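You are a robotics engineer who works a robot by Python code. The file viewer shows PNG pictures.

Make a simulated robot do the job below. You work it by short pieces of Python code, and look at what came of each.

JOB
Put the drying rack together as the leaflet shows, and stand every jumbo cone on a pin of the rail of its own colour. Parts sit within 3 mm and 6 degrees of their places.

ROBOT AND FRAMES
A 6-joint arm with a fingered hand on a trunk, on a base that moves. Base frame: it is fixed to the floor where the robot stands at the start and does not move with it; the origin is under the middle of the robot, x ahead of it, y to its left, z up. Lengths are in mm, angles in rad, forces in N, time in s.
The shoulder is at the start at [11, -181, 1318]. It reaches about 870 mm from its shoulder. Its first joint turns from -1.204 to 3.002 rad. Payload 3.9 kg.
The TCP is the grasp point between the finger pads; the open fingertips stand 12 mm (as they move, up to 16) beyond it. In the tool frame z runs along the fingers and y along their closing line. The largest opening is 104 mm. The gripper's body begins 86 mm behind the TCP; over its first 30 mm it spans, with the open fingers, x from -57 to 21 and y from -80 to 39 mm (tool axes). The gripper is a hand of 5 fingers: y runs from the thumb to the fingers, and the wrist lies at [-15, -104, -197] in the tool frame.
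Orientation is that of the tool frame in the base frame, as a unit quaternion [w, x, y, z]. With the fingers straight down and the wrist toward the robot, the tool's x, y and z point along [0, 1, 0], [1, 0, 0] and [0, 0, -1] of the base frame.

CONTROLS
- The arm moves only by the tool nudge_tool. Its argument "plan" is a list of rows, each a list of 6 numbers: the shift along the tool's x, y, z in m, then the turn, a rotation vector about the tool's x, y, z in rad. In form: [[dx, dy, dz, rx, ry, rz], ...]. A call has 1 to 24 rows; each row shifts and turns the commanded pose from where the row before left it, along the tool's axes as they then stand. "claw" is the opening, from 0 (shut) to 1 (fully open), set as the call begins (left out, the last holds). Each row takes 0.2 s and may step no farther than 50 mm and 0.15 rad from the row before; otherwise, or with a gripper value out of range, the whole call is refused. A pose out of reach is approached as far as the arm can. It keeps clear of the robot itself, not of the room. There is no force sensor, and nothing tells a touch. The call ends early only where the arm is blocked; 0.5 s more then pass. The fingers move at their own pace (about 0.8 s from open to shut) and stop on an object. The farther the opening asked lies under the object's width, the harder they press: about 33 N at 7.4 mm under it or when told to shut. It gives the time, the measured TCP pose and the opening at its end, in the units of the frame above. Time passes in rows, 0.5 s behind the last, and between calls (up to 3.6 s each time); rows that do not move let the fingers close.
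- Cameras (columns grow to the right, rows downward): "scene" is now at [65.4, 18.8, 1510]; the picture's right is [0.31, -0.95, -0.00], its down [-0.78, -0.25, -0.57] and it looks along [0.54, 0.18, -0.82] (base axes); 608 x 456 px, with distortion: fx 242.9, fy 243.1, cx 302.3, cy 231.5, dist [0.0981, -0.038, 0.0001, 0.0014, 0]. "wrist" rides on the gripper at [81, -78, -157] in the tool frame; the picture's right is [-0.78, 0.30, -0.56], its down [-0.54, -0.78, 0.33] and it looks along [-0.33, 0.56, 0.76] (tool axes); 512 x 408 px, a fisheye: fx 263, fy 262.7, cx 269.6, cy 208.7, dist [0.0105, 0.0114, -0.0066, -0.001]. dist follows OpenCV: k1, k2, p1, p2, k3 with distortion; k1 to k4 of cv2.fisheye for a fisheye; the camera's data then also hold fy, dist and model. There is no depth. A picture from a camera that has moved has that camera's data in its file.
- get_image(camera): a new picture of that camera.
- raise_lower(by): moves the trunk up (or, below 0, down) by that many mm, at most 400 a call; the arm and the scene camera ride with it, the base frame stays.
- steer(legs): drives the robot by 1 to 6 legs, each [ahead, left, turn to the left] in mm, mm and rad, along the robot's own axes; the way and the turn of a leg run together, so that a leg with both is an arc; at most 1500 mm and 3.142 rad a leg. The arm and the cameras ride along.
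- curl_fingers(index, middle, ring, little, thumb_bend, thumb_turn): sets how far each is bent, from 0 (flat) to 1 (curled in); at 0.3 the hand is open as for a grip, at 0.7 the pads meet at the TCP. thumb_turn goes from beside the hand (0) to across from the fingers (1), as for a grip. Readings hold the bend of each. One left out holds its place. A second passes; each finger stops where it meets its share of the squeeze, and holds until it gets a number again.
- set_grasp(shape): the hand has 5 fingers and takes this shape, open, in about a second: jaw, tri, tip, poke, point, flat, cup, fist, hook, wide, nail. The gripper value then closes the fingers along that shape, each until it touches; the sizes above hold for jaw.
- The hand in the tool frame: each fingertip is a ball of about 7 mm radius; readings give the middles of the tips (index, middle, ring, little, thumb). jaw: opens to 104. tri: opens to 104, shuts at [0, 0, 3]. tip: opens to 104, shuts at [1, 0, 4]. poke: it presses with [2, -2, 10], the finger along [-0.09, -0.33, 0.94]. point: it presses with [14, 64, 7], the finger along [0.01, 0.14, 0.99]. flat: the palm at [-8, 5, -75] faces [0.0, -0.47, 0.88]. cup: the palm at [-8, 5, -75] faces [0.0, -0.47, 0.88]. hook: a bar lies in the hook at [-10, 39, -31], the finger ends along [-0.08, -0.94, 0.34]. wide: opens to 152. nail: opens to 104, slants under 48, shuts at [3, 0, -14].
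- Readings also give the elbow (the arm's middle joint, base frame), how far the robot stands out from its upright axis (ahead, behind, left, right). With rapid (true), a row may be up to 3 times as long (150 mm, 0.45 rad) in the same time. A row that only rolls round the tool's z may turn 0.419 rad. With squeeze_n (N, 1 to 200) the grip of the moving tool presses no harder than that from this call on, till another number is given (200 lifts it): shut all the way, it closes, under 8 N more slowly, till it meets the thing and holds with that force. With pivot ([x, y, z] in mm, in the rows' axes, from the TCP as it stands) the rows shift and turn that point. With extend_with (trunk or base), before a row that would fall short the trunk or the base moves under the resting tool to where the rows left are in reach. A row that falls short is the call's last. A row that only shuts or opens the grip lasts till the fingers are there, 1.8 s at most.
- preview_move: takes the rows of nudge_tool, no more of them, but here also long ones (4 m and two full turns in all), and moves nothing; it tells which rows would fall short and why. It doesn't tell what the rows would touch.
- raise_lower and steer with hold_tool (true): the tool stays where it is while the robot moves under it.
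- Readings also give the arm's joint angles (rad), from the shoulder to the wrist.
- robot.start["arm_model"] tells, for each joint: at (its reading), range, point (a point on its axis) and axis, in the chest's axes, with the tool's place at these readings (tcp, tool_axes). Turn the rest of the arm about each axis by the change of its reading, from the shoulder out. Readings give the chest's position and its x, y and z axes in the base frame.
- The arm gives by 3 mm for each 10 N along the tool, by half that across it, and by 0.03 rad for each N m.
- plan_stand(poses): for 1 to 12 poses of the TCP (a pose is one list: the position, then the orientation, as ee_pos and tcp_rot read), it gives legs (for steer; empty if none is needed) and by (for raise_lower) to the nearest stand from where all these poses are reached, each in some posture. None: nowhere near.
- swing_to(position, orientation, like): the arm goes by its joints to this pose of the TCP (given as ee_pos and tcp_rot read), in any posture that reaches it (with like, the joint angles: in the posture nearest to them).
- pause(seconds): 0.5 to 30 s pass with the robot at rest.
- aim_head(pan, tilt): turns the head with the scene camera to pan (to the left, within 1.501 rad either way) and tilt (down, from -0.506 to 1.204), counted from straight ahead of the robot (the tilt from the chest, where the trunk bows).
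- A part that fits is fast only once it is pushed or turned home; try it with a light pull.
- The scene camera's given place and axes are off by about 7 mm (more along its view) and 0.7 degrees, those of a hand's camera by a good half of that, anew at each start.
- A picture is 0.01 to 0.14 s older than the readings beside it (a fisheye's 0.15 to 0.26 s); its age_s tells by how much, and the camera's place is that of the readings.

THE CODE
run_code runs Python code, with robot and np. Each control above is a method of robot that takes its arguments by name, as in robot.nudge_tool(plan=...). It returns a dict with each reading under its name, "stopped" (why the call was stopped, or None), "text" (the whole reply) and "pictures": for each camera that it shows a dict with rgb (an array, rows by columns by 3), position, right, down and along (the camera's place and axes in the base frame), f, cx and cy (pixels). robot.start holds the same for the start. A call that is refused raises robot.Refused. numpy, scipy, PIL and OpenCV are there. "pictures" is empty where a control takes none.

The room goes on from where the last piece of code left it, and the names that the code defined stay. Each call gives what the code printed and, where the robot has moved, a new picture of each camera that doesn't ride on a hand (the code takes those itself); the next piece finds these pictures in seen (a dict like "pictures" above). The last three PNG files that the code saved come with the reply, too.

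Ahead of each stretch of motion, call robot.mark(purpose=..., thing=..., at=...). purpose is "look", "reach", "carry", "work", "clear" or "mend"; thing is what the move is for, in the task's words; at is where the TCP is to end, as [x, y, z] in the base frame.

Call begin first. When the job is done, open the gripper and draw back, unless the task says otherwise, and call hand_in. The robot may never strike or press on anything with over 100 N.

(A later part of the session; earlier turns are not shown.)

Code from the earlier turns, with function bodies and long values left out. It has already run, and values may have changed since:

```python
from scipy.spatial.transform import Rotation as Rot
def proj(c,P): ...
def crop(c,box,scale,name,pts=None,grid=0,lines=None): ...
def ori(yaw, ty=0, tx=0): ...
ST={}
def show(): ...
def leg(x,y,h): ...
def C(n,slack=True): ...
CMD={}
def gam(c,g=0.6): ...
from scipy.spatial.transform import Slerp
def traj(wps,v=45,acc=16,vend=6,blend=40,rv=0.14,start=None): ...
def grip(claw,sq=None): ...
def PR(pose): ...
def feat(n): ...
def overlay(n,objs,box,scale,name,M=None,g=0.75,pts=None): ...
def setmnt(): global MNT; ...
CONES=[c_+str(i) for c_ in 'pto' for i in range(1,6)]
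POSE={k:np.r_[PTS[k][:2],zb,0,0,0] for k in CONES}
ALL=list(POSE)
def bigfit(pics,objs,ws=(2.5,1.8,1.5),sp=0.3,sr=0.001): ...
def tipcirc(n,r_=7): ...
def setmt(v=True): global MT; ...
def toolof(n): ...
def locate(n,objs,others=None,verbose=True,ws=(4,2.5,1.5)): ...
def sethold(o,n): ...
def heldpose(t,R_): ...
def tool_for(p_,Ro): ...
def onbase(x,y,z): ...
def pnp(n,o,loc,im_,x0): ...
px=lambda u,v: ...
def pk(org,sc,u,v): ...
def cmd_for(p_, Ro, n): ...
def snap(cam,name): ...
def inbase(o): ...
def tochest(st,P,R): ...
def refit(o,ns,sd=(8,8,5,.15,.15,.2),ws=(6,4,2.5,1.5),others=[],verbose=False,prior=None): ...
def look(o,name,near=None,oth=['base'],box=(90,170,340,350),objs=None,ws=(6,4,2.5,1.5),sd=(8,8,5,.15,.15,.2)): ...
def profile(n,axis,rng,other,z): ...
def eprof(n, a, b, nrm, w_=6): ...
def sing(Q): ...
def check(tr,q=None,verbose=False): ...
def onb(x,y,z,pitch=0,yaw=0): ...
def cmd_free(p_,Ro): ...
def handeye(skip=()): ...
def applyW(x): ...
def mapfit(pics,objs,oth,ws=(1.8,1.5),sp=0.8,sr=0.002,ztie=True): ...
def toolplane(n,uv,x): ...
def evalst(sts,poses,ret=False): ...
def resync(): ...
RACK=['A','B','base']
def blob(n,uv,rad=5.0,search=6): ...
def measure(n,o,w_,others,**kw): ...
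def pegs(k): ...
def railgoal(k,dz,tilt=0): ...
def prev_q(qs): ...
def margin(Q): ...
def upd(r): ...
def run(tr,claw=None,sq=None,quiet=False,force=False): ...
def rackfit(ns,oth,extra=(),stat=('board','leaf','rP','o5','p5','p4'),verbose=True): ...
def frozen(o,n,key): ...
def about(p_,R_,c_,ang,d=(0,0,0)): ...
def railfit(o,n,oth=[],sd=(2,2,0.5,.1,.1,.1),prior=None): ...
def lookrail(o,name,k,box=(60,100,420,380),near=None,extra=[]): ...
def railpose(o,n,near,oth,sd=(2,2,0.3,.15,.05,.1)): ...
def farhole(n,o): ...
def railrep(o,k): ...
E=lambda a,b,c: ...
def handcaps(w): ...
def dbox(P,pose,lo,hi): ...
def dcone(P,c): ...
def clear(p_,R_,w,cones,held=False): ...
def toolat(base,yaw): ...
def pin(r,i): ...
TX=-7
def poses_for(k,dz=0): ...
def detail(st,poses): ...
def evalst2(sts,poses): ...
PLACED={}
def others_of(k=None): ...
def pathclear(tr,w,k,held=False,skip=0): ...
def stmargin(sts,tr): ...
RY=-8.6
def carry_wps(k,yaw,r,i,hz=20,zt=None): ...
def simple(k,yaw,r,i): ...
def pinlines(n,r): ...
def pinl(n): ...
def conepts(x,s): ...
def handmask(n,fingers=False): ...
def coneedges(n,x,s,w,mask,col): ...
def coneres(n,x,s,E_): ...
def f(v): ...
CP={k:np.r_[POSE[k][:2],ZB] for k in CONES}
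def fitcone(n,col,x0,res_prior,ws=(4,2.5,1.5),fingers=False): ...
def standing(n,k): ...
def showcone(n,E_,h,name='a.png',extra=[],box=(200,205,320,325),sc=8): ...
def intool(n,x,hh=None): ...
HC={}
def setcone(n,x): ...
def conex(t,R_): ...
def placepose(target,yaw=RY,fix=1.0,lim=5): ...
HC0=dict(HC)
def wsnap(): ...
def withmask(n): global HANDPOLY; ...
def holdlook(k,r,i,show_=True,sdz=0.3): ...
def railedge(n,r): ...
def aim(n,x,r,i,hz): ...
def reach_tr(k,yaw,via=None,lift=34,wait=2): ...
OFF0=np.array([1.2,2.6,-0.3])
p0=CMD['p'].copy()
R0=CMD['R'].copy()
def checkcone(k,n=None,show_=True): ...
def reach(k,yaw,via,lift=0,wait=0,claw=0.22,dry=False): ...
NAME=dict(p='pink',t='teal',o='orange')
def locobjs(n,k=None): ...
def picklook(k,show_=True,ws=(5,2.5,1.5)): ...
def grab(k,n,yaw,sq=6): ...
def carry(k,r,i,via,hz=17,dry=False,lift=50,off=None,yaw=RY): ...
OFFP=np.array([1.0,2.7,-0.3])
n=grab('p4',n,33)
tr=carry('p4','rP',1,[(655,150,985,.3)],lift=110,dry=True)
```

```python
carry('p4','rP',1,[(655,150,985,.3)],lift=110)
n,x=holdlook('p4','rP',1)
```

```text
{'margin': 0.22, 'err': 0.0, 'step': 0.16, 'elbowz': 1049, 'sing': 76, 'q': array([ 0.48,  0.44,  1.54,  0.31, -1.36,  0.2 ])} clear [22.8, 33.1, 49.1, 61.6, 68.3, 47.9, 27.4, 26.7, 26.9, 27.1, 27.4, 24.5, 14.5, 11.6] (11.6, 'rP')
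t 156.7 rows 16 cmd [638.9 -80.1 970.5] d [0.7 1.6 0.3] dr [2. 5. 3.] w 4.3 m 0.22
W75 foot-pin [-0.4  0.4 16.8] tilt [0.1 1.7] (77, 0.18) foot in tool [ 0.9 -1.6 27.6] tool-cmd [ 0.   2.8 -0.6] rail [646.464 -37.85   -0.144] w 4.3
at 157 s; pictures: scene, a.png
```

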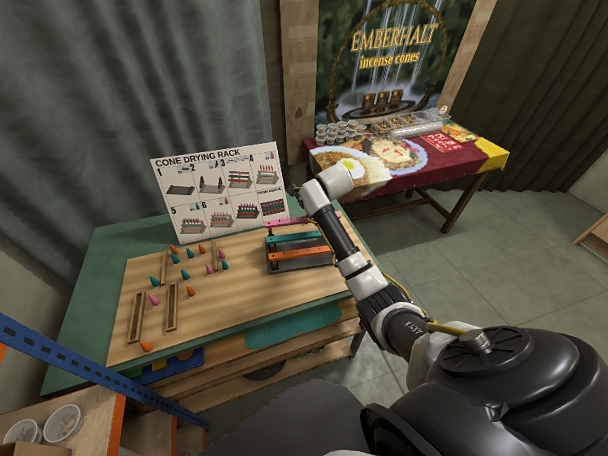

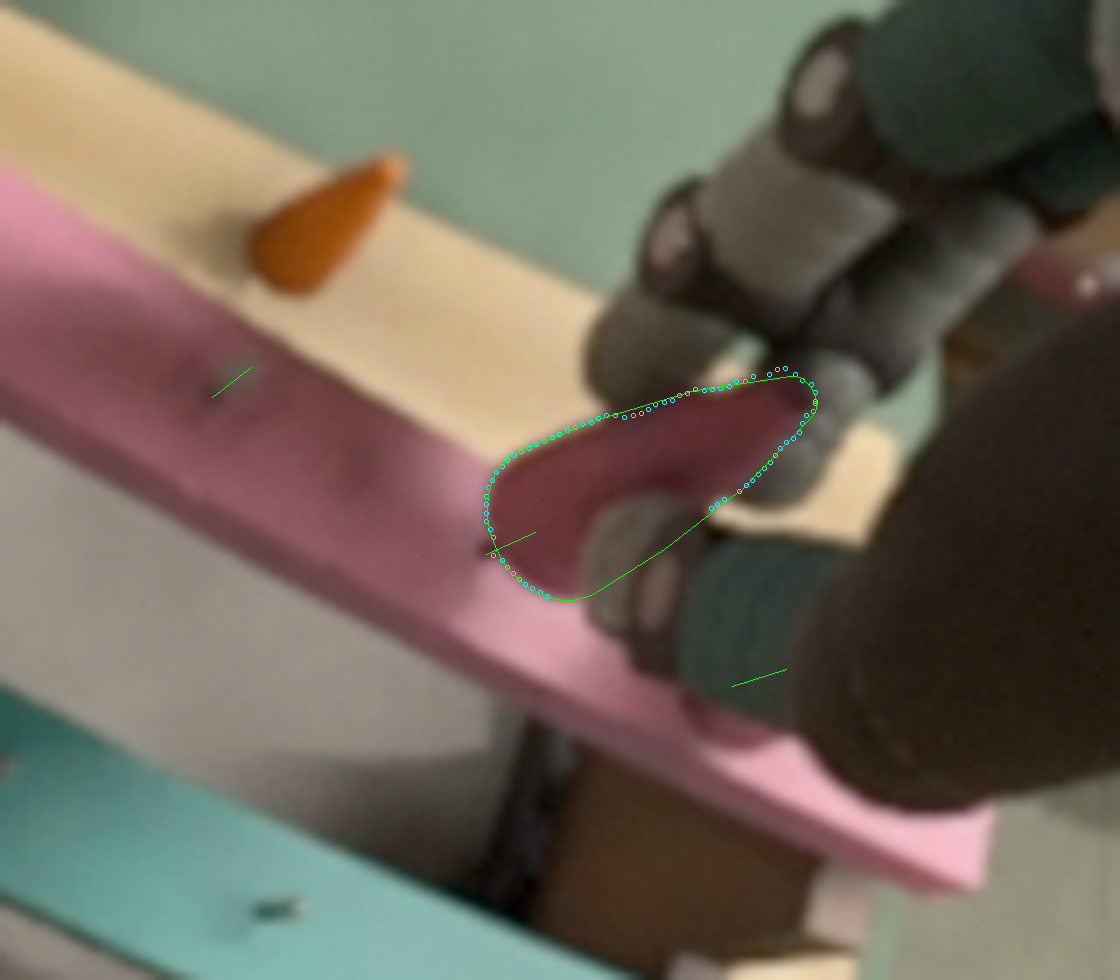

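```python
def insert(k,r,i,n,x,gain=0.7,mid=6.5):
    d=pin(r,i)-x[:3];p0=C(n)['cmd'][0].copy();R0=CMD['R'].copy();l=np.r_[d[:2]*gain,0];H=-d[2]
    zs=[z for z in(14.5,12.5,10,mid) if z<H-0.3]
    run([(p0+l+[0,0,z-H],R0) for z in zs]+[(p0+l+[0,0,mid-H],R0)]*2)
    b0=HC['b'].copy();a0=HC['a'].copy()
    n,x=holdlook(k,r,i,sdz=1.0);hz=(x[:3]-pin(r,i))[2];sh=np.linalg.norm(HC['b']-b0);da=np.degrees(np.linalg.norm(HC['a']-a0))
    print('  in-hand shift',sh.round(1),'turn',da.round(1))
    if hz>mid+2 or sh>1.6 or da>4:print('NOT ENTERED?');return n,x,False
    d=pin(r,i)-x[:3];p0=CMD['p'].copy();l=np.r_[d[:2]*.3,0]
    run([(p0+l+[0,0,-hz*.55],R0),(p0+l+[0,0,-hz-0.6],R0),(p0+l+[0,0,-hz-0.6],R0),(p0+l+[0,0,-hz-0.6],R0)])
    n,x=holdlook(k,r,i,sdz=1.0);ok=(x[:3]-pin(r,i))[2]<2.2
    if ok:PLACED[k]=(r,i)
    return n,x,ok
n,x,ok=insert('p4','rP',1,n,x);print(ok)
tr=reach('p3',52,via=[(648,-30,992,.15),(662,190,965,.8)],lift=42,wait=2,dry=True)
```

```text
t 158.2 rows 6 cmd [639.1 -80.4 960.1] d [ 2.4  0.9 -0.7] dr [2. 5. 6.] w 3.5 m 0.62
W76 foot-pin [0.2 0.6 6.6] tilt [-0.2  2.8] (71, 0.22) foot in tool [ 0.9 -2.  27.3] tool-cmd [ 0.9  3.1 -0.7] rail [646.441 -37.858  -0.144] w 3.5
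  in-hand shift 0.5 turn 1.2
t 159.1 rows 4 cmd [639.  -80.5 953. ] d [0.7 1.3 0.6] dr [-1.  2.  5.] w 4.0 m 0.61
W77 foot-pin [0.4 0.6 1.1] tilt [0.3 2.1] (68, 0.2) foot in tool [ 0.9 -1.8 27.3] tool-cmd [0.8 3.3 0.9] rail [646.585 -37.776  -0.146] w 4.0
True
{'margin': 0.17, 'err': 0.0, 'step': 0.22, 'elbowz': 1047, 'sing': 23, 'q': array([ 0.99, -0.08,  0.5 ,  0.5 , -1.04, -0.93])} clear [4.2, 4.3, 5.4, 8.9, 19.4, 46.9, 45.4, 40.9, 38.6, 51.5, 75.8, 50.1, 27.4, 14.2, 11.4] (11.4, 'p3')
at 159 s; pictures: scene, a.png
```

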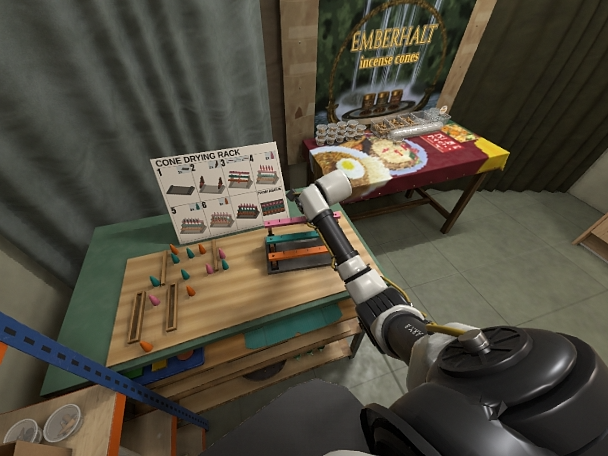

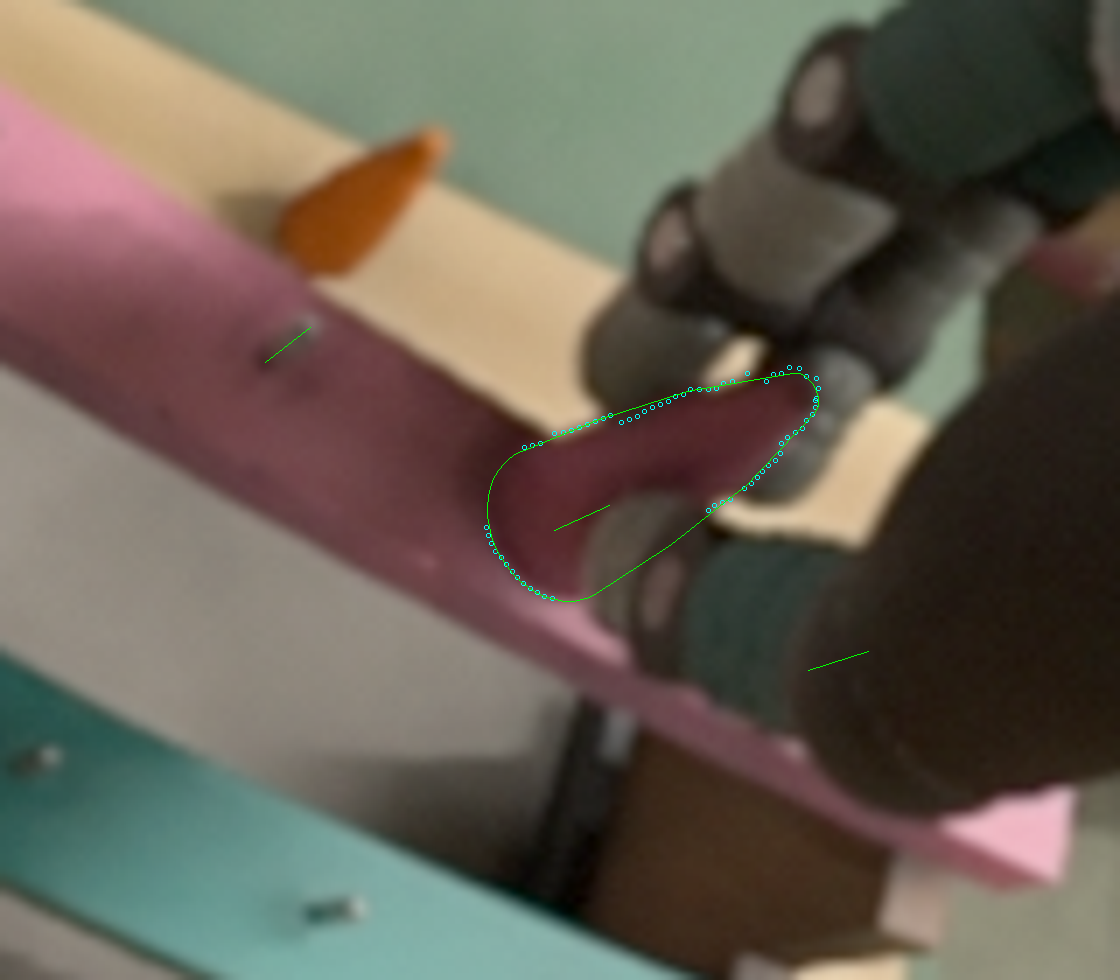

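```python
def release(k,claw=0.19,up=38):
    p0=CMD['p'].copy();R0=CMD['R'].copy();robot.mark(purpose='clear',thing=NAME[k[0]]+' cone',at=(p0+[0,0,up]).round().tolist())
    run([(p0+[0,0,1],R0),(p0+[0,0,2],R0)]+traj([(p0+[0,0,up],R0)],v=18,acc=9,vend=12,start=(p0+[0,0,2],R0)),claw=claw)
    n=checkcone(k,show_=False);return n
n0=release('p4');crop(gam(C(n0),.7),(120,170,360,350),4,'c.png')
reach('p3',45,via=[(648,-10,992,.15),(662,190,965,.8)])
n=picklook('p3')
```

```text
t 160.6 rows 5 cmd [639.  -80.5 991. ] d [2.4 1.1 0.3] dr [-1.  5.  5.] w 20.4 m 0.59
W78 p4 on rP 1 [1.  0.3 0.3] [0.2 0. ] (76, 0.12)
{'margin': 0.21, 'err': 0.0, 'step': 0.19, 'elbowz': 1051, 'sing': 43, 'q': array([ 0.9 , -0.09,  0.67,  0.4 , -1.05, -0.76])} clear [15.6, 21.7, 47.0, 47.6, 42.6, 40.1, 52.9, 77.9, 50.1, 27.4, 14.1, 11.4] (11.4, 'p3')
t 163.6 rows 14 cmd [666.7 248.5 867.1] d [2.7 1.  0.8] dr [-1. -1. -0.] w 22.2 m 0.21
W79 p3 moved [-0.2  0.1] (76, 0.16) in tool [ 0.7 -1.2 34.8] tool-cmd [0.6 1.2 1.1] loc 679 0.14
at 164 s; pictures: scene, c.png, a.png
```

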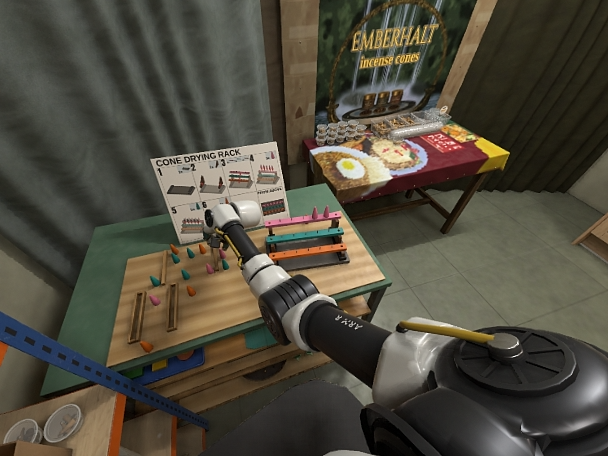

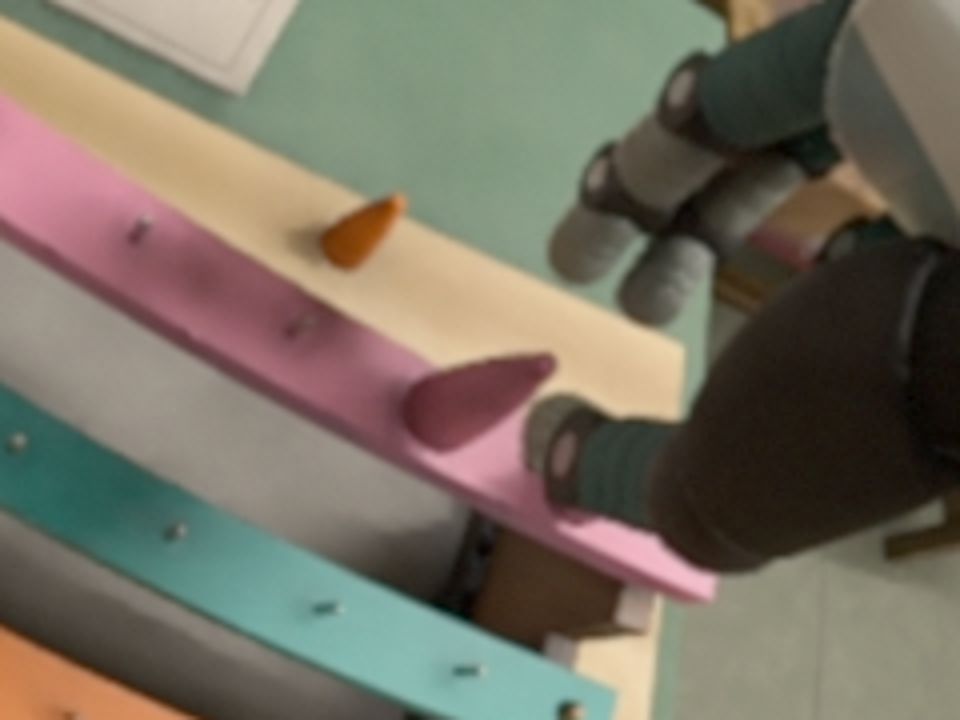

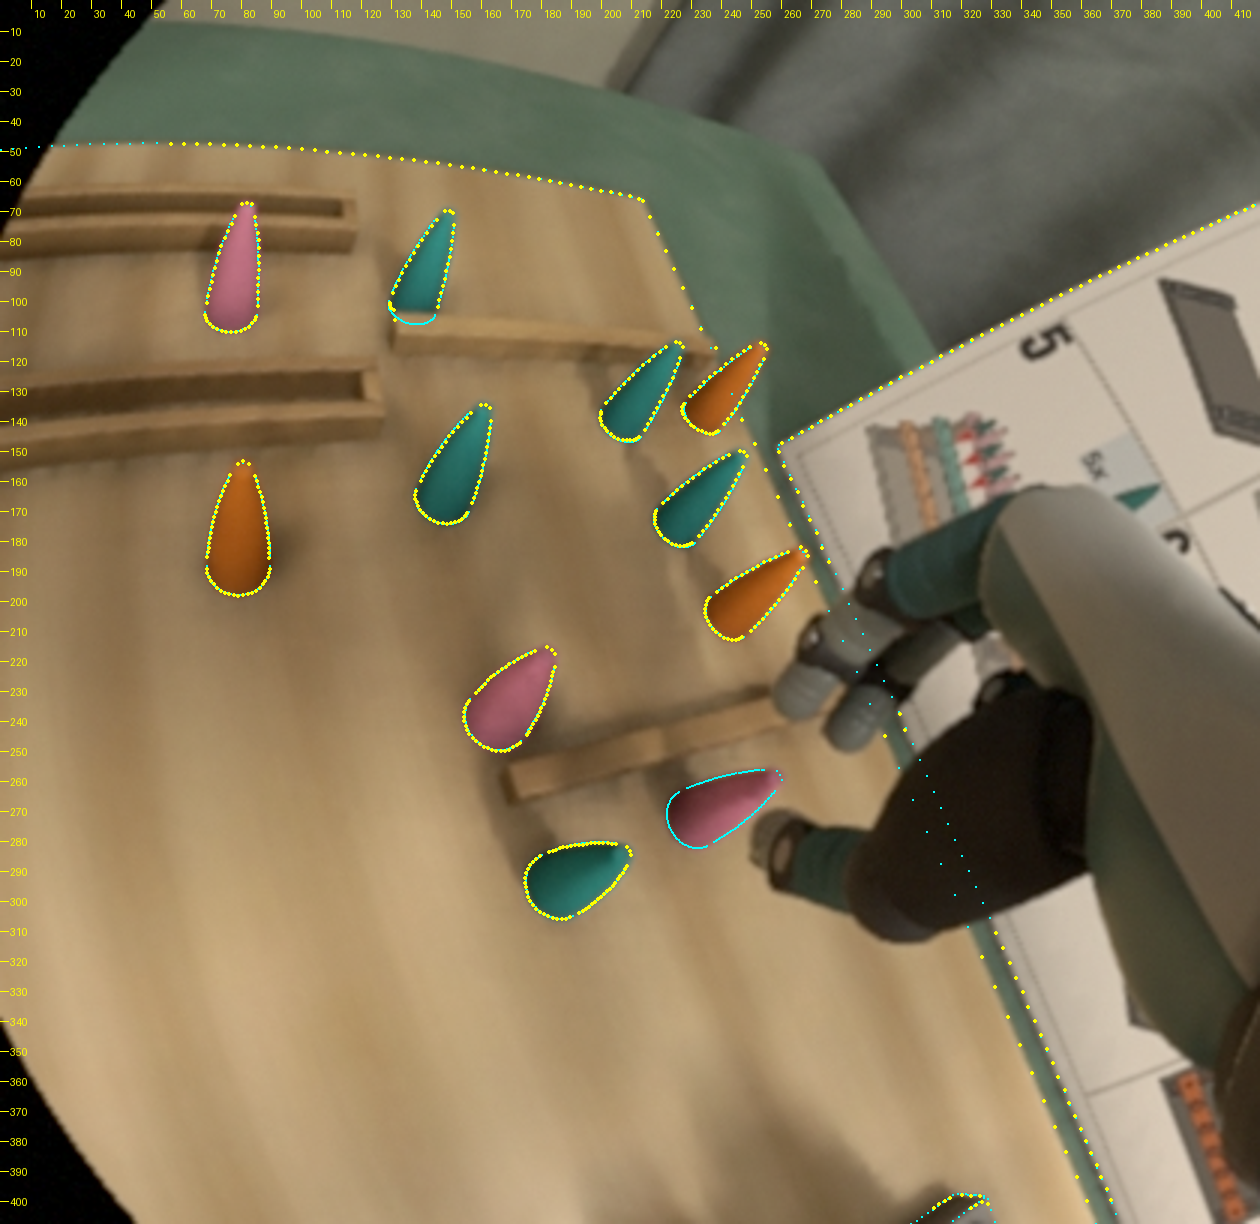

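```python
n=grab('p3',n,45)
if not(2<ST['grip_width']<9):raise Exception('grip?')
carry('p3','rP',2,[(660,170,985,.4)],lift=100,off=np.array([0.5,2.9,-0.5]))
n,x=holdlook('p3','rP',2)
```

```text
clear (18.1, 't5')
t 164.7 rows 4 cmd [667.1 249.9 836.1] d [ 1.2  2.6 -0.7] dr [-1. -1. -0.] w 22.2 m 0.05
t 165.9 w 6.5 tips [[9.5, 9.1, 4.1], [-9.4, 11.3, 3.6], [-25.6, -6.7, -56.2], [-37.8, -8.1, -62.2], [-0.3, -12.0, 3.1]] d [ 1.2  2.6 -0.5]
W80 shift [1.3 1.2 0.2] tilt [1.1 0.7] (73, 0.13) grip pt [-1.2  1.7  3. ] foot [-0.6 -1.2 27.9] tool-cmd [1.1 2.5 0.4]
{'margin': 0.18, 'err': 0.0, 'step': 0.24, 'elbowz': 1045, 'sing': 26, 'q': array([ 0.51,  0.32,  1.54,  0.18, -1.39,  0.19])} clear [21.4, 26.6, 37.1, 49.4, 70.1, 91.6, 71.6, 43.4, 26.9, 27.0, 27.3, 27.6, 25.0, 14.7, 11.9] (11.9, 'rP')
t 169.8 rows 17 cmd [644.2 -39.1 970.7] d [ 1.6  1.7 -0.3] dr [-2.  4.  4.] w 5.2 m 0.18
W81 foot-pin [ 1.7 -1.4 17.2] tilt [-4.   1.5] (72, 0.15) foot in tool [-2.5 -0.6 27.8] tool-cmd [ 1.7  3.  -0.5] rail [646.631 -37.992  -0.145] w 5.2
at 170 s; pictures: scene, b.png, a.png
```

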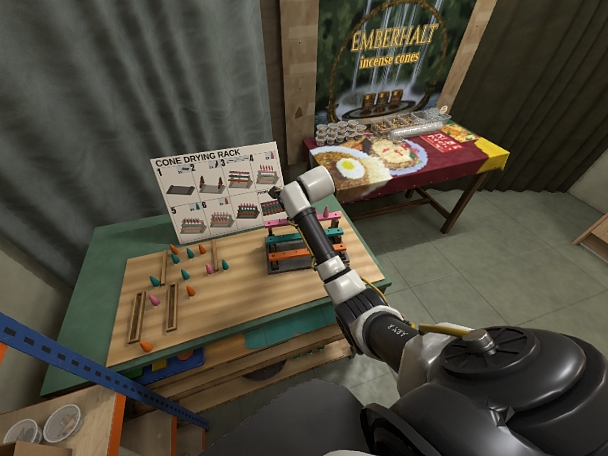

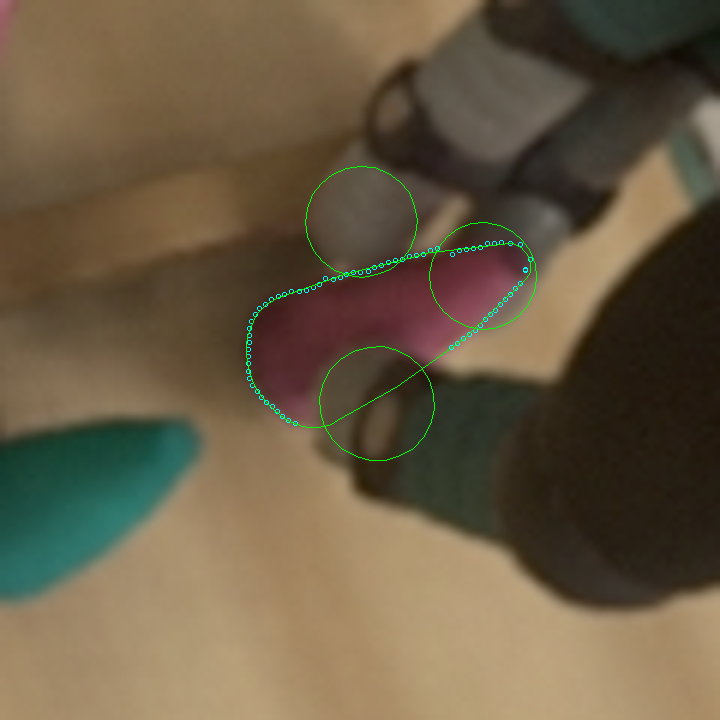

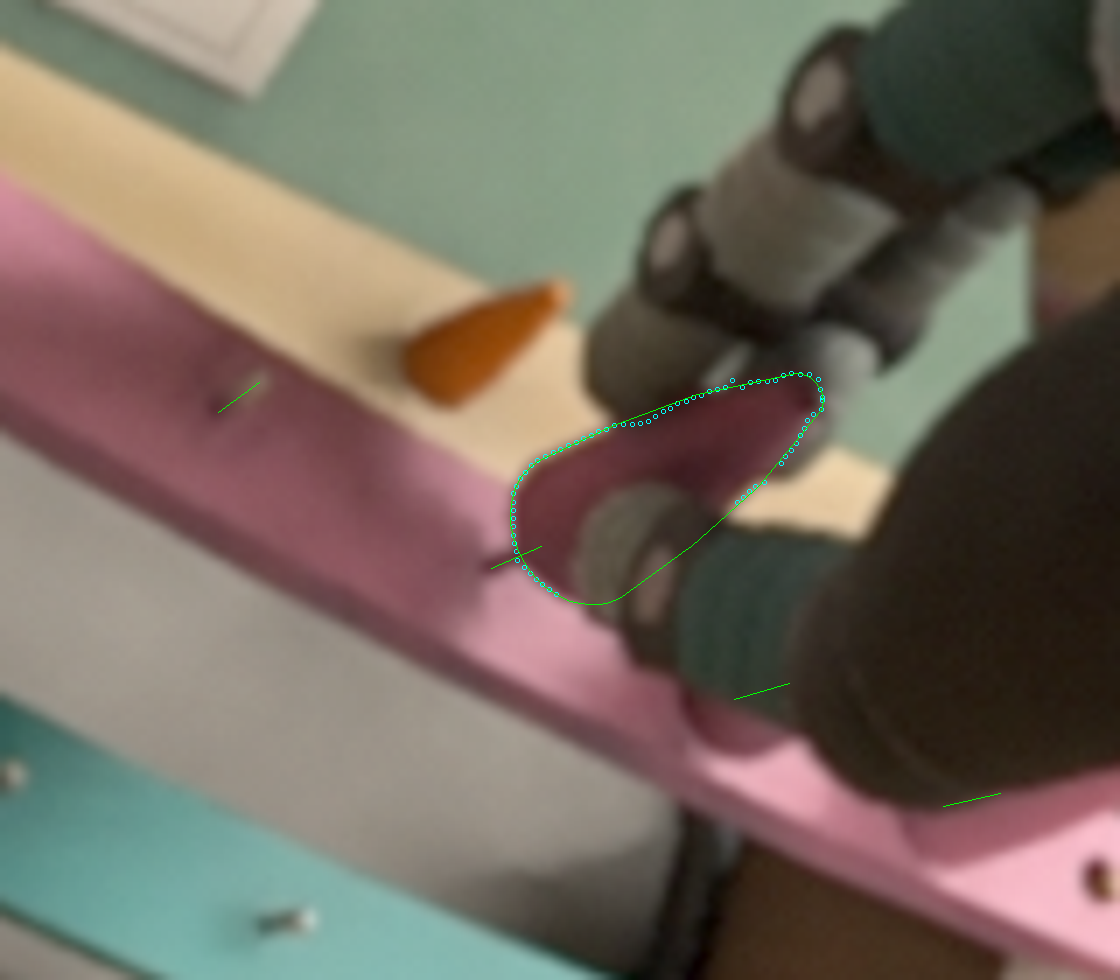

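```python
def align(k,r,i,n,x,hz=13.8,typ=None,mix=0.5,gain=0.9):
    t,R_=toolof(n);cp,cR=C(n)['cmd'];tl=np.linalg.norm(x[3:]);dR=np.eye(3)
    if tl>np.radians(2.5):dR=Rot.from_rotvec(-np.r_[x[3:],0]*(1-np.radians(1)/tl)).as_matrix()
    d=pin(r,i)+[0,0,hz]-x[:3];d[:2]*=gain
    tn=x[:3]+d+dR@(t-x[:3]);off=t-cp
    if typ is not None:off=off+mix*np.r_[(np.array(typ)-off)[:2],0]
    pc=tn-off;Rc=dR@cR;m=(pc+CMD['p'])/2+(pc-CMD['p'])*[.35,.35,0];Rm=Slerp([0,1],Rot.from_matrix([CMD['R'],Rc]))(.85).as_matrix()
    run([(m,Rm),(pc,Rc),(pc,Rc),(pc,Rc)])
    return holdlook(k,r,i)
n,x=align('p3','rP',2,n,x,typ=(0.9,3.0,0))
```

```text
t 170.9 rows 4 cmd [642.8 -39.1 967.4] d [0.6 1.6 0.3] dr [4. 3. 3.] w 5.9 m 0.54
W82 foot-pin [ 0.1 -0.1 13.8] tilt [0.4 0.4] (65, 0.15) foot in tool [-2.6 -0.2 27.8] tool-cmd [ 0.8  3.1 -0.5] rail [646.643 -38.026  -0.145] w 5.9
at 171 s; pictures: scene, a.png
```

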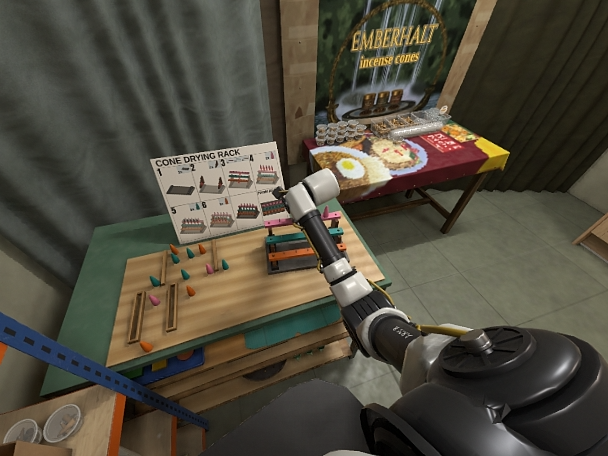

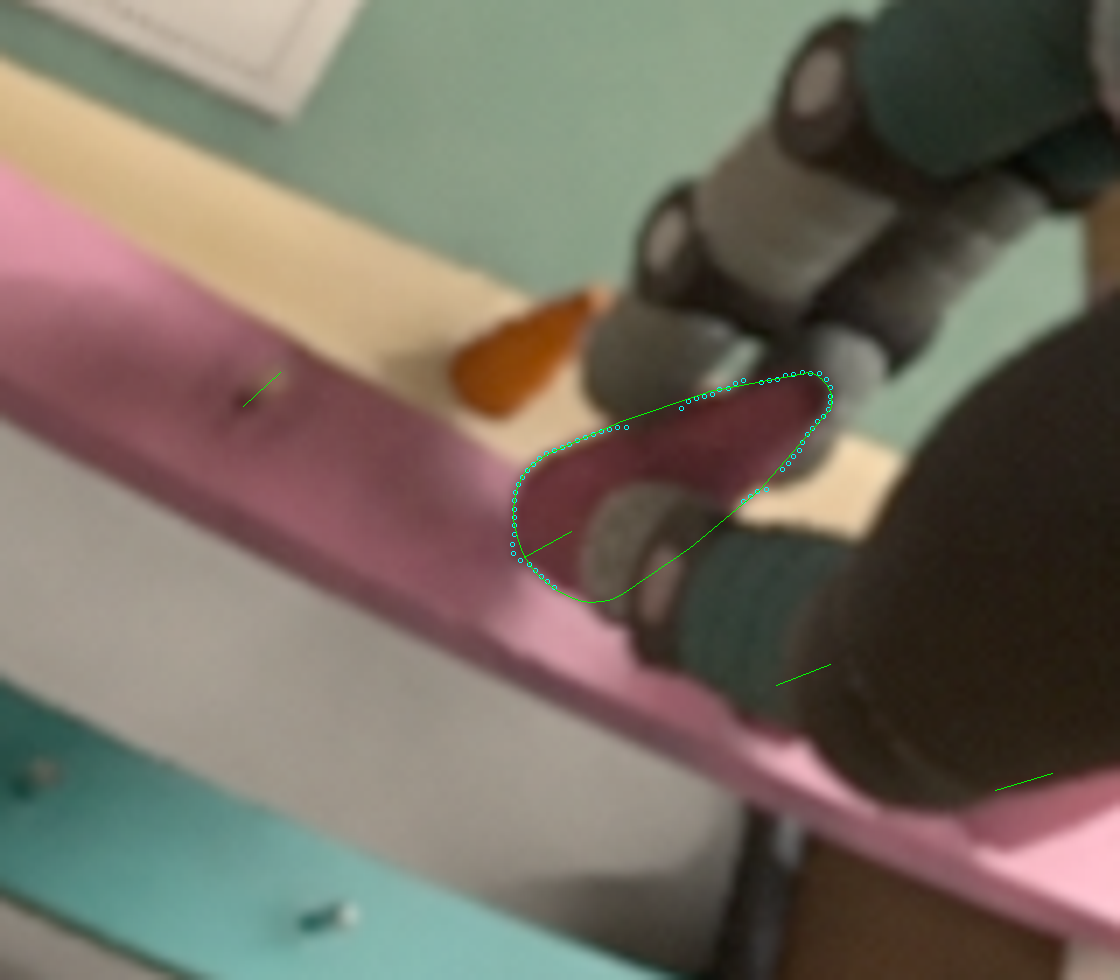

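```python
n,x,ok=insert('p3','rP',2,n,x);print(ok)
if ok:
    n0=release('p3');crop(gam(C(n0),.7),(120,170,360,350),4,'c.png')
def simple2(k,yaw,r,i):
    p0,R0=toolat(CP[k],yaw);p1,R1=toolat(pin(r,i)+[0,0,17],RY);sl=Slerp([0,1],Rot.from_matrix([R0,R1]))
    return [(p0,R0),(p0+[0,0,60],R0),((p0+p1)/2*[1,1,0]+[0,0,p1[2]+12],sl(.5).as_matrix()),(p1+[0,0,20],R1),(p1-[0,0,17],R1)]
def bestyaw(sts,k,ys,dzs=(0,60)):
    P=[('',toolat(CP[k]+[0,0,dz],y)[0],[toolat(CP[k],y)[1]]) for y in ys for dz in dzs]
    M=evalst2(sts,P).reshape(len(sts),len(ys),len(dzs)).min(2);return M.max(1),np.array(ys)[M.argmax(1)]
def pinm(sts,r,i):
    return evalst2(sts,[('',toolat(pin(r,i)+[0,0,dz],RY)[0],[ori(RY,0,TX)]) for dz in(0,36)]).min(1)
YS=dict(p1=(15,30,45,60,75,90),p2=(15,30,45,55),t1=(0,15,30,45,60,75),t2=(0,15,30,45,60,75),t3=(60,),t4=(0,15,30,45,55),t5=(0,15,30,45,60))
sts=[(x,195,h,1303) for x in(0,20,40,60) for h in(0.45,0.5,0.55,0.6,0.65)]
B={k:bestyaw(sts,k,YS[k]) for k in YS};Pm={(r,i):pinm(sts,r,i) for r,i in(('rP',3),('rP',4),('rT',4),('rT',3),('rT',2),('rT',1),('rT',0))}
for j,s_ in enumerate(sts):print(s_[:3],' '.join('%s %.2f(%d)'%(k,B[k][0][j],B[k][1][j]) for k in B),'|',' '.join('%s%d %.2f'%(r[1],i,Pm[(r,i)][j]) for r,i in Pm))
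```

```text
t 172.0 rows 5 cmd [642.7 -39.  960.1] d [1.3 2.1 0.6] dr [2. 2. 5.] w 5.9 m 0.53
W83 foot-pin [-0.5  0.2  7.8] tilt [0.3 0.3] (57, 0.15) foot in tool [-2.3 -0.5 27.2] tool-cmd [0.7 3.1 0.3] rail [646.656 -38.013  -0.145] w 5.9
  in-hand shift 0.7 turn 0.1
t 172.9 rows 4 cmd [642.9 -39.1 951.7] d [-0.2  1.3  2.3] dr [2. 2. 3.] w 6.2 m 0.53
W84 foot-pin [-0.8  0.   0.6] tilt [0.5 0.4] (53, 0.2) foot in tool [-2.4 -0.5 27.1] tool-cmd [0.2 3.1 1.4] rail [646.657 -38.023  -0.145] w 6.2
True
t 174.4 rows 5 cmd [642.9 -39.1 989.7] d [ 2.1  1.  -0.2] dr [2. 2. 3.] w 19.9 m 0.53
W85 p3 on rP 2 [-0.4 -0.5  0.1] [ 0.2 -0. ] (66, 0.12)
(0, 195, 0.45) p1 0.04(75) p2 0.26(55) t1 -0.01(30) t2 0.19(60) t3 -0.54(60) t4 -0.31(15) t5 0.36(60) | P3 0.34 P4 0.42 T4 0.38 T3 0.30 T2 0.19 T1 -0.13 T0 -0.68
(0, 195, 0.5) p1 0.08(75) p2 0.30(55) t1 0.09(45) t2 0.23(60) t3 -0.50(60) t4 0.08(15) t5 0.41(60) | P3 0.27 P4 0.36 T4 0.32 T3 0.21 T2 0.00 T1 -0.67 T0 -0.96
(0, 195, 0.55) p1 0.12(90) p2 0.35(55) t1 0.13(45) t2 0.27(60) t3 -0.47(60) t4 0.19(15) t5 0.46(60) | P3 0.15 P4 0.28 T4 0.25 T3 0.08 T2 -0.58 T1 -0.94 T0 -1.25
(0, 195, 0.6) p1 0.20(90) p2 0.40(55) t1 0.16(45) t2 0.31(60) t3 -0.42(60) t4 0.28(15) t5 0.47(60) | P3 -0.32 P4 0.18 T4 0.14 T3 -0.43 T2 -0.86 T1 -1.19 T0 -1.44
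(0, 195, 0.65) p1 0.26(90) p2 0.45(55) t1 0.22(60) t2 0.36(60) t3 -0.39(60) t4 0.34(15) t5 0.48(45) | P3 -0.64 P4 -0.01 T4 -0.32 T3 -0.74 T2 -1.05 T1 -1.30 T0 -1.43
(20, 195, 0.45) p1 0.06(90) p2 0.22(55) t1 0.00(45) t2 0.20(75) t3 -0.46(60) t4 0.14(15) t5 0.34(60) | P3 0.29 P4 0.38 T4 0.34 T3 0.25 T2 0.10 T1 -0.50 T0 -0.84
(20, 195, 0.5) p1 0.10(90) p2 0.27(55) t1 0.12(60) t2 0.26(75) t3 -0.42(60) t4 0.23(30) t5 0.39(60) | P3 0.20 P4 0.31 T4 0.28 T3 0.15 T2 -0.33 T1 -0.82 T0 -0.86
(20, 195, 0.55) p1 0.14(90) p2 0.32(55) t1 0.15(60) t2 0.30(75) t3 -0.39(60) t4 0.28(30) t5 0.44(60) | P3 0.05 P4 0.23 T4 0.20 T3 -0.08 T2 -0.72 T1 -1.07 T0 -1.08
(20, 195, 0.6) p1 0.18(90) p2 0.37(55) t1 0.19(60) t2 0.34(75) t3 -0.33(60) t4 0.32(30) t5 0.49(60) | P3 -0.50 P4 0.11 T4 0.07 T3 -0.59 T2 -0.94 T1 -1.20 T0 -1.40
(20, 195, 0.65) p1 0.22(90) p2 0.42(55) t1 0.23(60) t2 0.39(75) t3 -0.06(60) t4 0.36(30) t5 0.48(60) | P3 -0.79 P4 -0.33 T4 -0.34 T3 -0.80 T2 -1.07 T1 -1.31 T0 -1.52
(40, 195, 0.45) p1 0.01(90) p2 0.19(55) t1 0.03(60) t2 0.18(75) t3 -0.39(60) t4 0.17(45) t5 0.31(60) | P3 0.24 P4 0.33 T4 0.30 T3 0.20 T2 -0.02 T1 -0.69 T0 -1.06
(40, 195, 0.5) p1 0.05(90) p2 0.23(55) t1 0.07(60) t2 0.22(75) t3 -0.33(60) t4 0.25(45) t5 0.36(60) | P3 0.13 P4 0.26 T4 0.23 T3 0.08 T2 -0.56 T1 -0.94 T0 -1.16
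(40, 195, 0.55) p1 0.09(90) p2 0.28(55) t1 0.14(75) t2 0.26(75) t3 -0.06(60) t4 0.31(45) t5 0.41(60) | P3 -0.34 P4 0.17 T4 0.14 T3 -0.34 T2 -0.81 T1 -1.10 T0 -1.35
(40, 195, 0.6) p1 0.13(90) p2 0.34(55) t1 0.22(75) t2 0.30(75) t3 0.10(60) t4 0.35(45) t5 0.46(60) | P3 -0.65 P4 0.00 T4 -0.04 T3 -0.69 T2 -0.97 T1 -1.21 T0 -1.44
(40, 195, 0.65) p1 0.18(90) p2 0.38(55) t1 0.26(75) t2 0.35(75) t3 0.18(60) t4 0.39(45) t5 0.45(60) | P3 -0.87 P4 -0.56 T4 -0.53 T3 -0.83 T2 -1.07 T1 -1.29 T0 -1.51
(60, 195, 0.45) p1 -0.04(90) p2 0.15(55) t1 0.06(75) t2 0.13(75) t3 -0.08(60) t4 0.21(55) t5 0.28(60) | P3 0.18 P4 0.29 T4 0.26 T3 0.14 T2 -0.33 T1 -0.82 T0 -1.10
(60, 195, 0.5) p1 -0.00(90) p2 0.20(55) t1 0.09(75) t2 0.18(75) t3 0.10(60) t4 0.27(55) t5 0.33(60) | P3 0.04 P4 0.21 T4 0.19 T3 -0.03 T2 -0.68 T1 -1.00 T0 -1.26
(60, 195, 0.55) p1 0.04(90) p2 0.25(55) t1 0.13(75) t2 0.22(75) t3 0.19(60) t4 0.32(55) t5 0.38(60) | P3 -0.52 P4 0.11 T4 0.09 T3 -0.51 T2 -0.86 T1 -1.11 T0 -1.35
(60, 195, 0.6) p1 0.08(90) p2 0.29(55) t1 0.17(75) t2 0.27(75) t3 0.26(60) t4 0.36(55) t5 0.42(60) | P3 -0.75 P4 -0.32 T4 -0.35 T3 -0.74 T2 -0.97 T1 -1.19 T0 -1.41
(60, 195, 0.65) p1 0.13(90) p2 0.34(55) t1 0.22(75) t2 0.32(75) t3 0.31(60) t4 0.40(55) t5 0.43(60) | P3 -0.92 P4 -0.63 T4 -0.59 T3 -0.85 T2 -1.05 T1 -1.23 T0 -1.42
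at 174 s; pictures: scene, a.png, c.png
```

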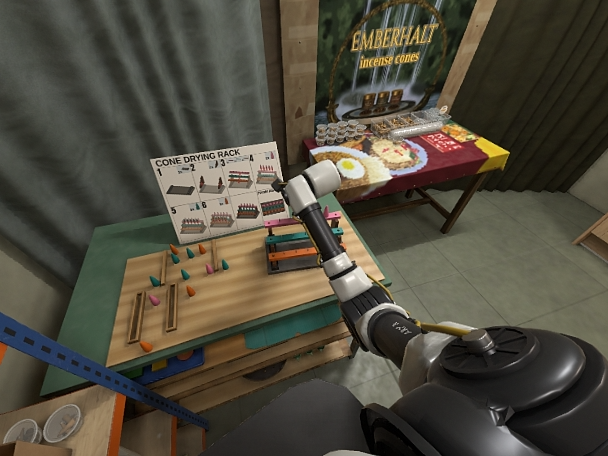

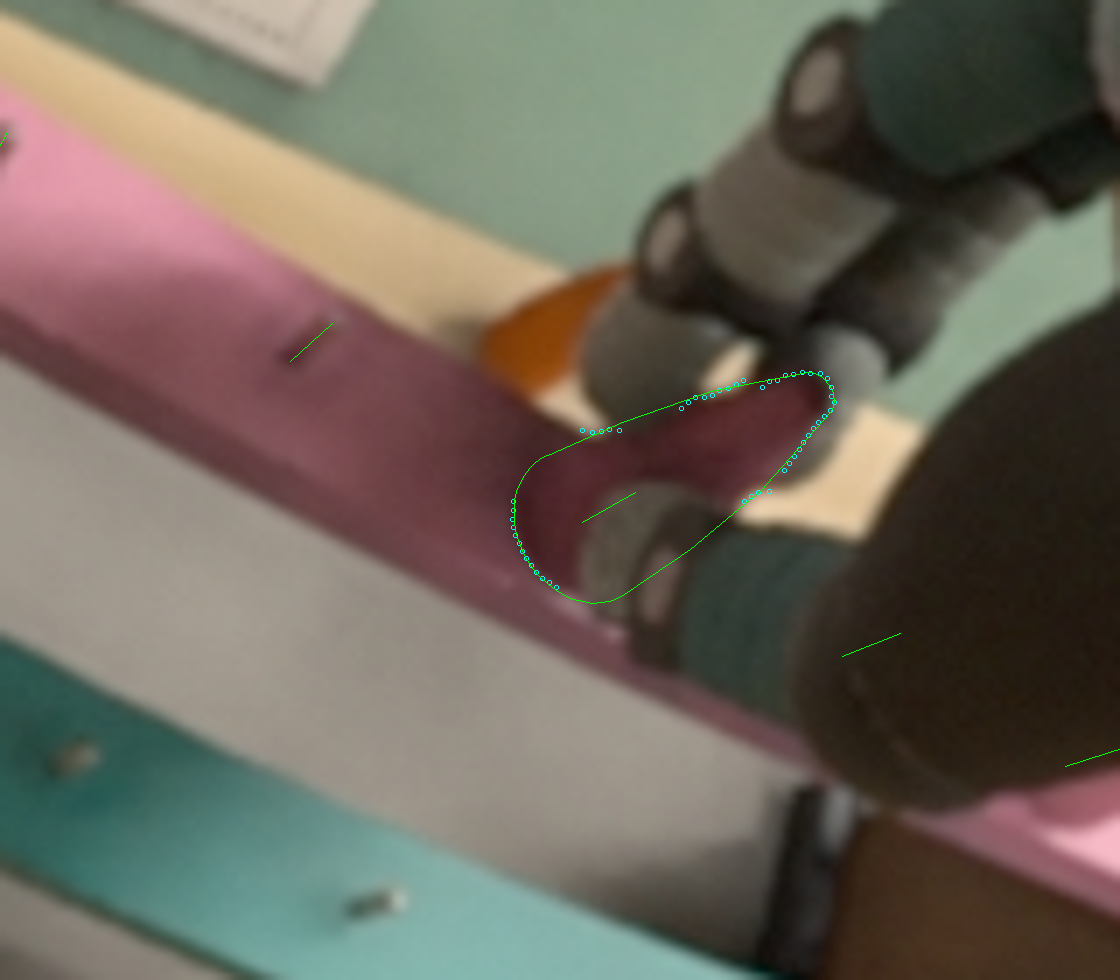

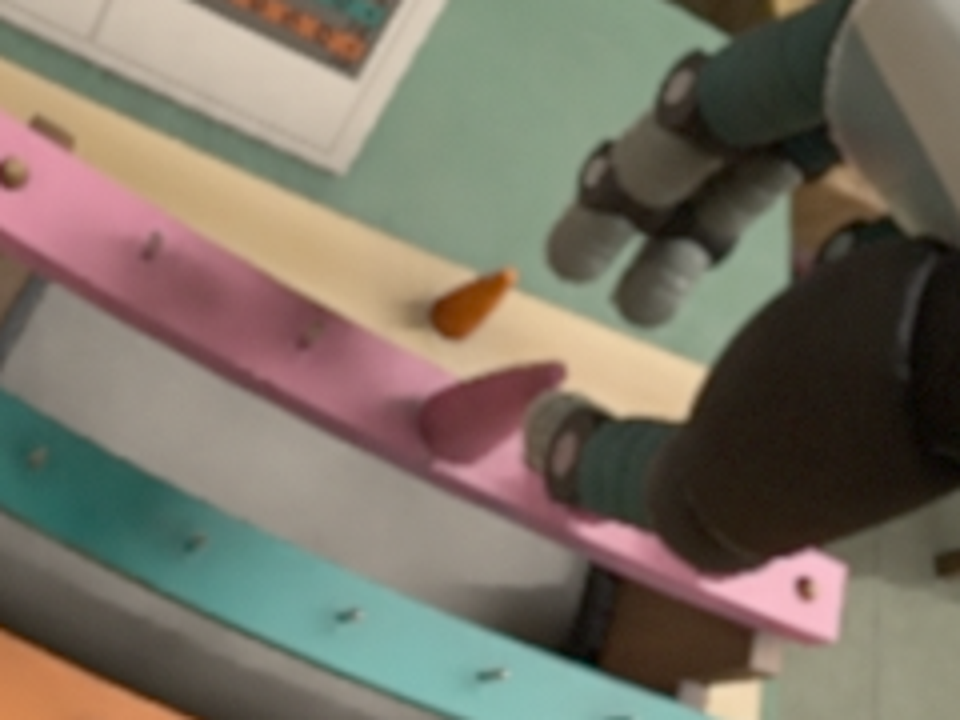

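```python
def stand(x,y,h):
    r=upd(robot.steer(legs=[leg(x,y,h)]));resync();show()
    n=wsnap();M=locate(n,locobjs(n),others=ALL,verbose=False,ws=(8,5,2.5,1.5));r_=np.concatenate([m['r'] for m in M])
    off=toolof(n)[0]-CMD['p'];print(n,'tool-cmd',off.round(1),'rot',(Rot.from_matrix(toolof(n)[1]@CMD['R'].T).as_rotvec()*1e3).round(),len(r_),np.median(np.abs(r_)).round(2));return n,off
robot.mark(purpose='reach',thing='pink cone',at=[619,297,837])
n,off=stand(15,194,0.51)
OFF0=np.r_[off[:2],0.3]
reach('p2',45,via=[(640,270,945,.8)])
n=picklook('p2')
```

```text
t 176.2 tcp [700.4, 156.4, 990.5] q [0.029, 0.656, 0.752, 0.06] w 19.9 base [9.5, 194.2, 0.508] chest [-5.1, 179.3, 1302.6] J [ 0.473  0.284  1.639  0.038 -1.363  0.363]
W86 tool-cmd [-1.5  1.1  0. ] rot [ 1.  2. -0.] 812 0.23
{'margin': 0.25, 'err': 0.0, 'step': 0.23, 'elbowz': 1016, 'sing': 98, 'q': array([ 0.44,  0.07,  1.44,  0.37, -1.26, -0.43])} clear [81.5, 86.8, 98.3, 95.6, 77.7, 51.1, 25.5, 12.9, 10.9] (10.9, 'p2')
t 178.5 rows 11 cmd [619.2 294.6 866.5] d [-0.5  0.3 -0.4] dr [-3.  5. -5.] w 22.0 m 0.25
W87 p2 moved [-0.2 -0.1] (72, 0.18) in tool [ 1.1 -2.7 33.5] tool-cmd [-0.6  0.5  0.6] loc 497 0.14
at 179 s; pictures: scene, a.png
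```

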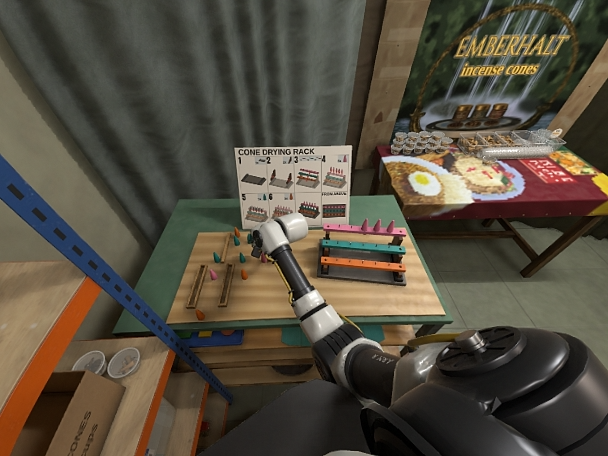

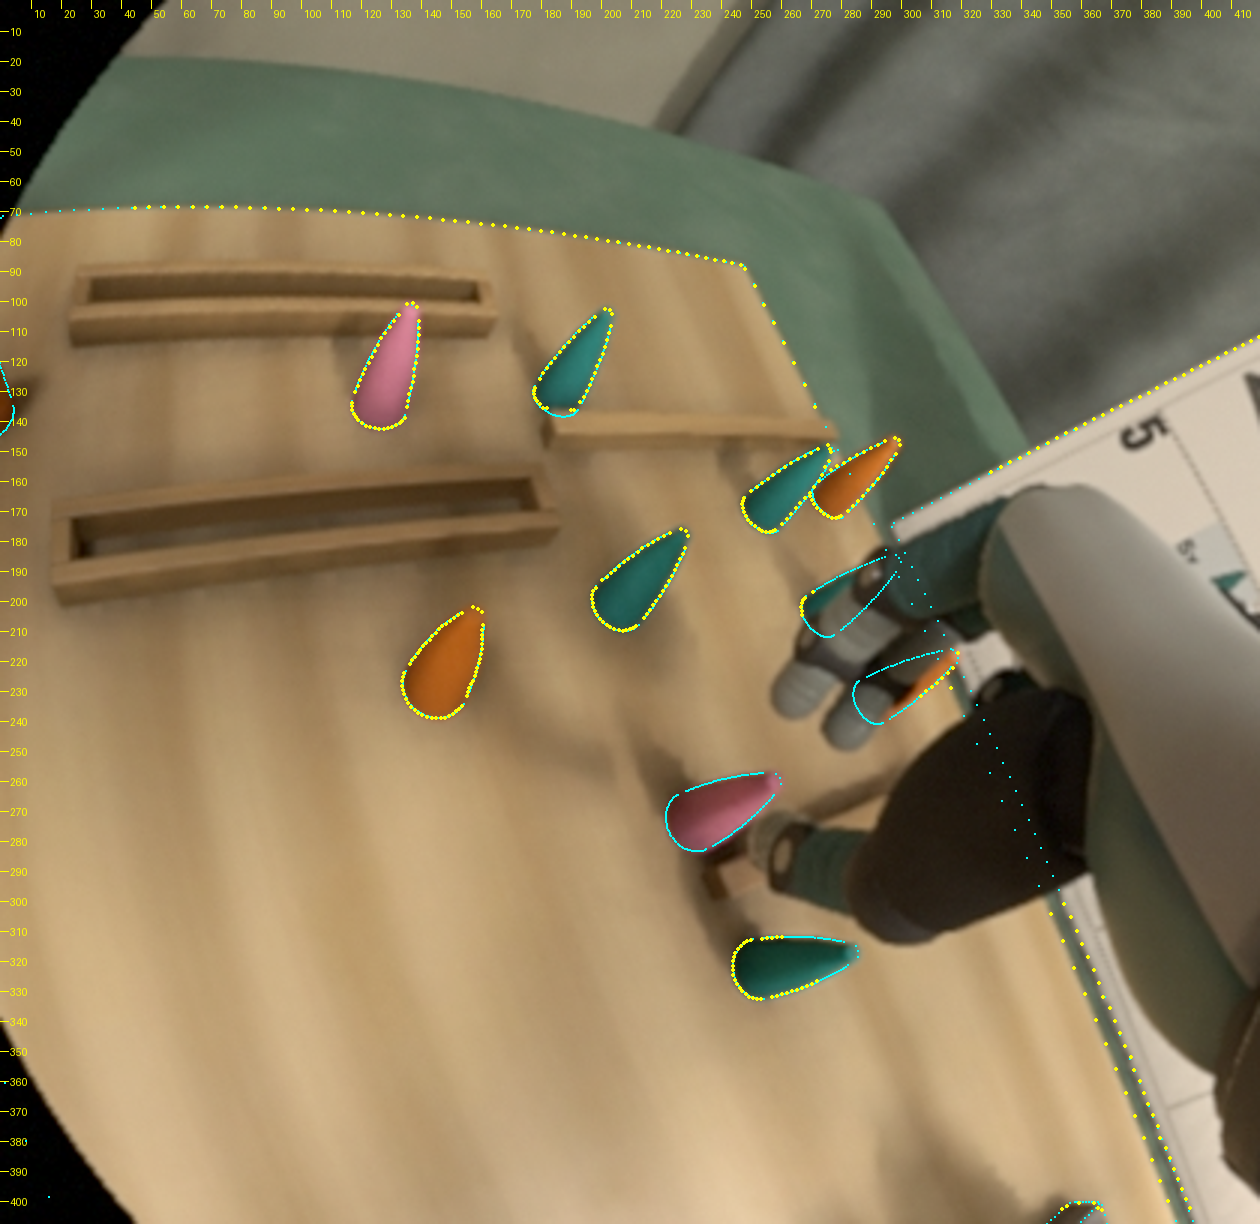

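```python
n=grab('p2',n,45)
if not(2<ST['grip_width']<9):raise Exception('grip?')
OFFP=np.array([-0.7,1.5,-0.4])
carry('p2','rP',3,[(635,190,985,.45)],lift=90)
n,x=holdlook('p2','rP',3)
```

```text
clear (20.7, 't5')
t 179.7 rows 4 cmd [618.1 295.1 836.3] d [-0.8  1.1 -0.6] dr [-3.  5. -5.] w 22.0 m 0.24
t 180.8 w 5.4 tips [[9.4, 8.8, 4.1], [-8.5, 8.3, 3.5], [-25.8, -7.0, -56.9], [-35.8, -7.7, -64.2], [0.0, -12.7, 2.9]] d [-0.3  1.4  0.9]
W88 shift [-0.  -0.1  0.3] tilt [ 1.9 -0. ] (75, 0.1) grip pt [-0.7  0.8  3.3] foot [-0.1 -1.6 28.1] tool-cmd [-0.7  0.5  0.6]
{'margin': 0.25, 'err': 0.0, 'step': 0.15, 'elbowz': 1016, 'sing': 55, 'q': array([ 0.09,  0.82,  1.84,  0.44, -1.34,  0.71])} clear [23.5, 28.9, 37.3, 45.0, 57.3, 76.4, 86.1, 52.3, 29.1, 27.6, 27.7, 26.3, 15.1, 12.2] (12.2, 'rP')
t 185.0 rows 16 cmd [652.2   1.  971. ] d [-1.   1.4  0.2] dr [-3.  4.  1.] w 5.3 m 0.25
W89 foot-pin [-0.6  0.3 16.8] tilt [-2.3  1.5] (71, 0.18) foot in tool [-0.8 -1.1 28.1] tool-cmd [-1.6  2.6 -0.7] rail [646.606 -38.089  -0.145] w 5.3
at 185 s; pictures: scene, b.png, a.png
```

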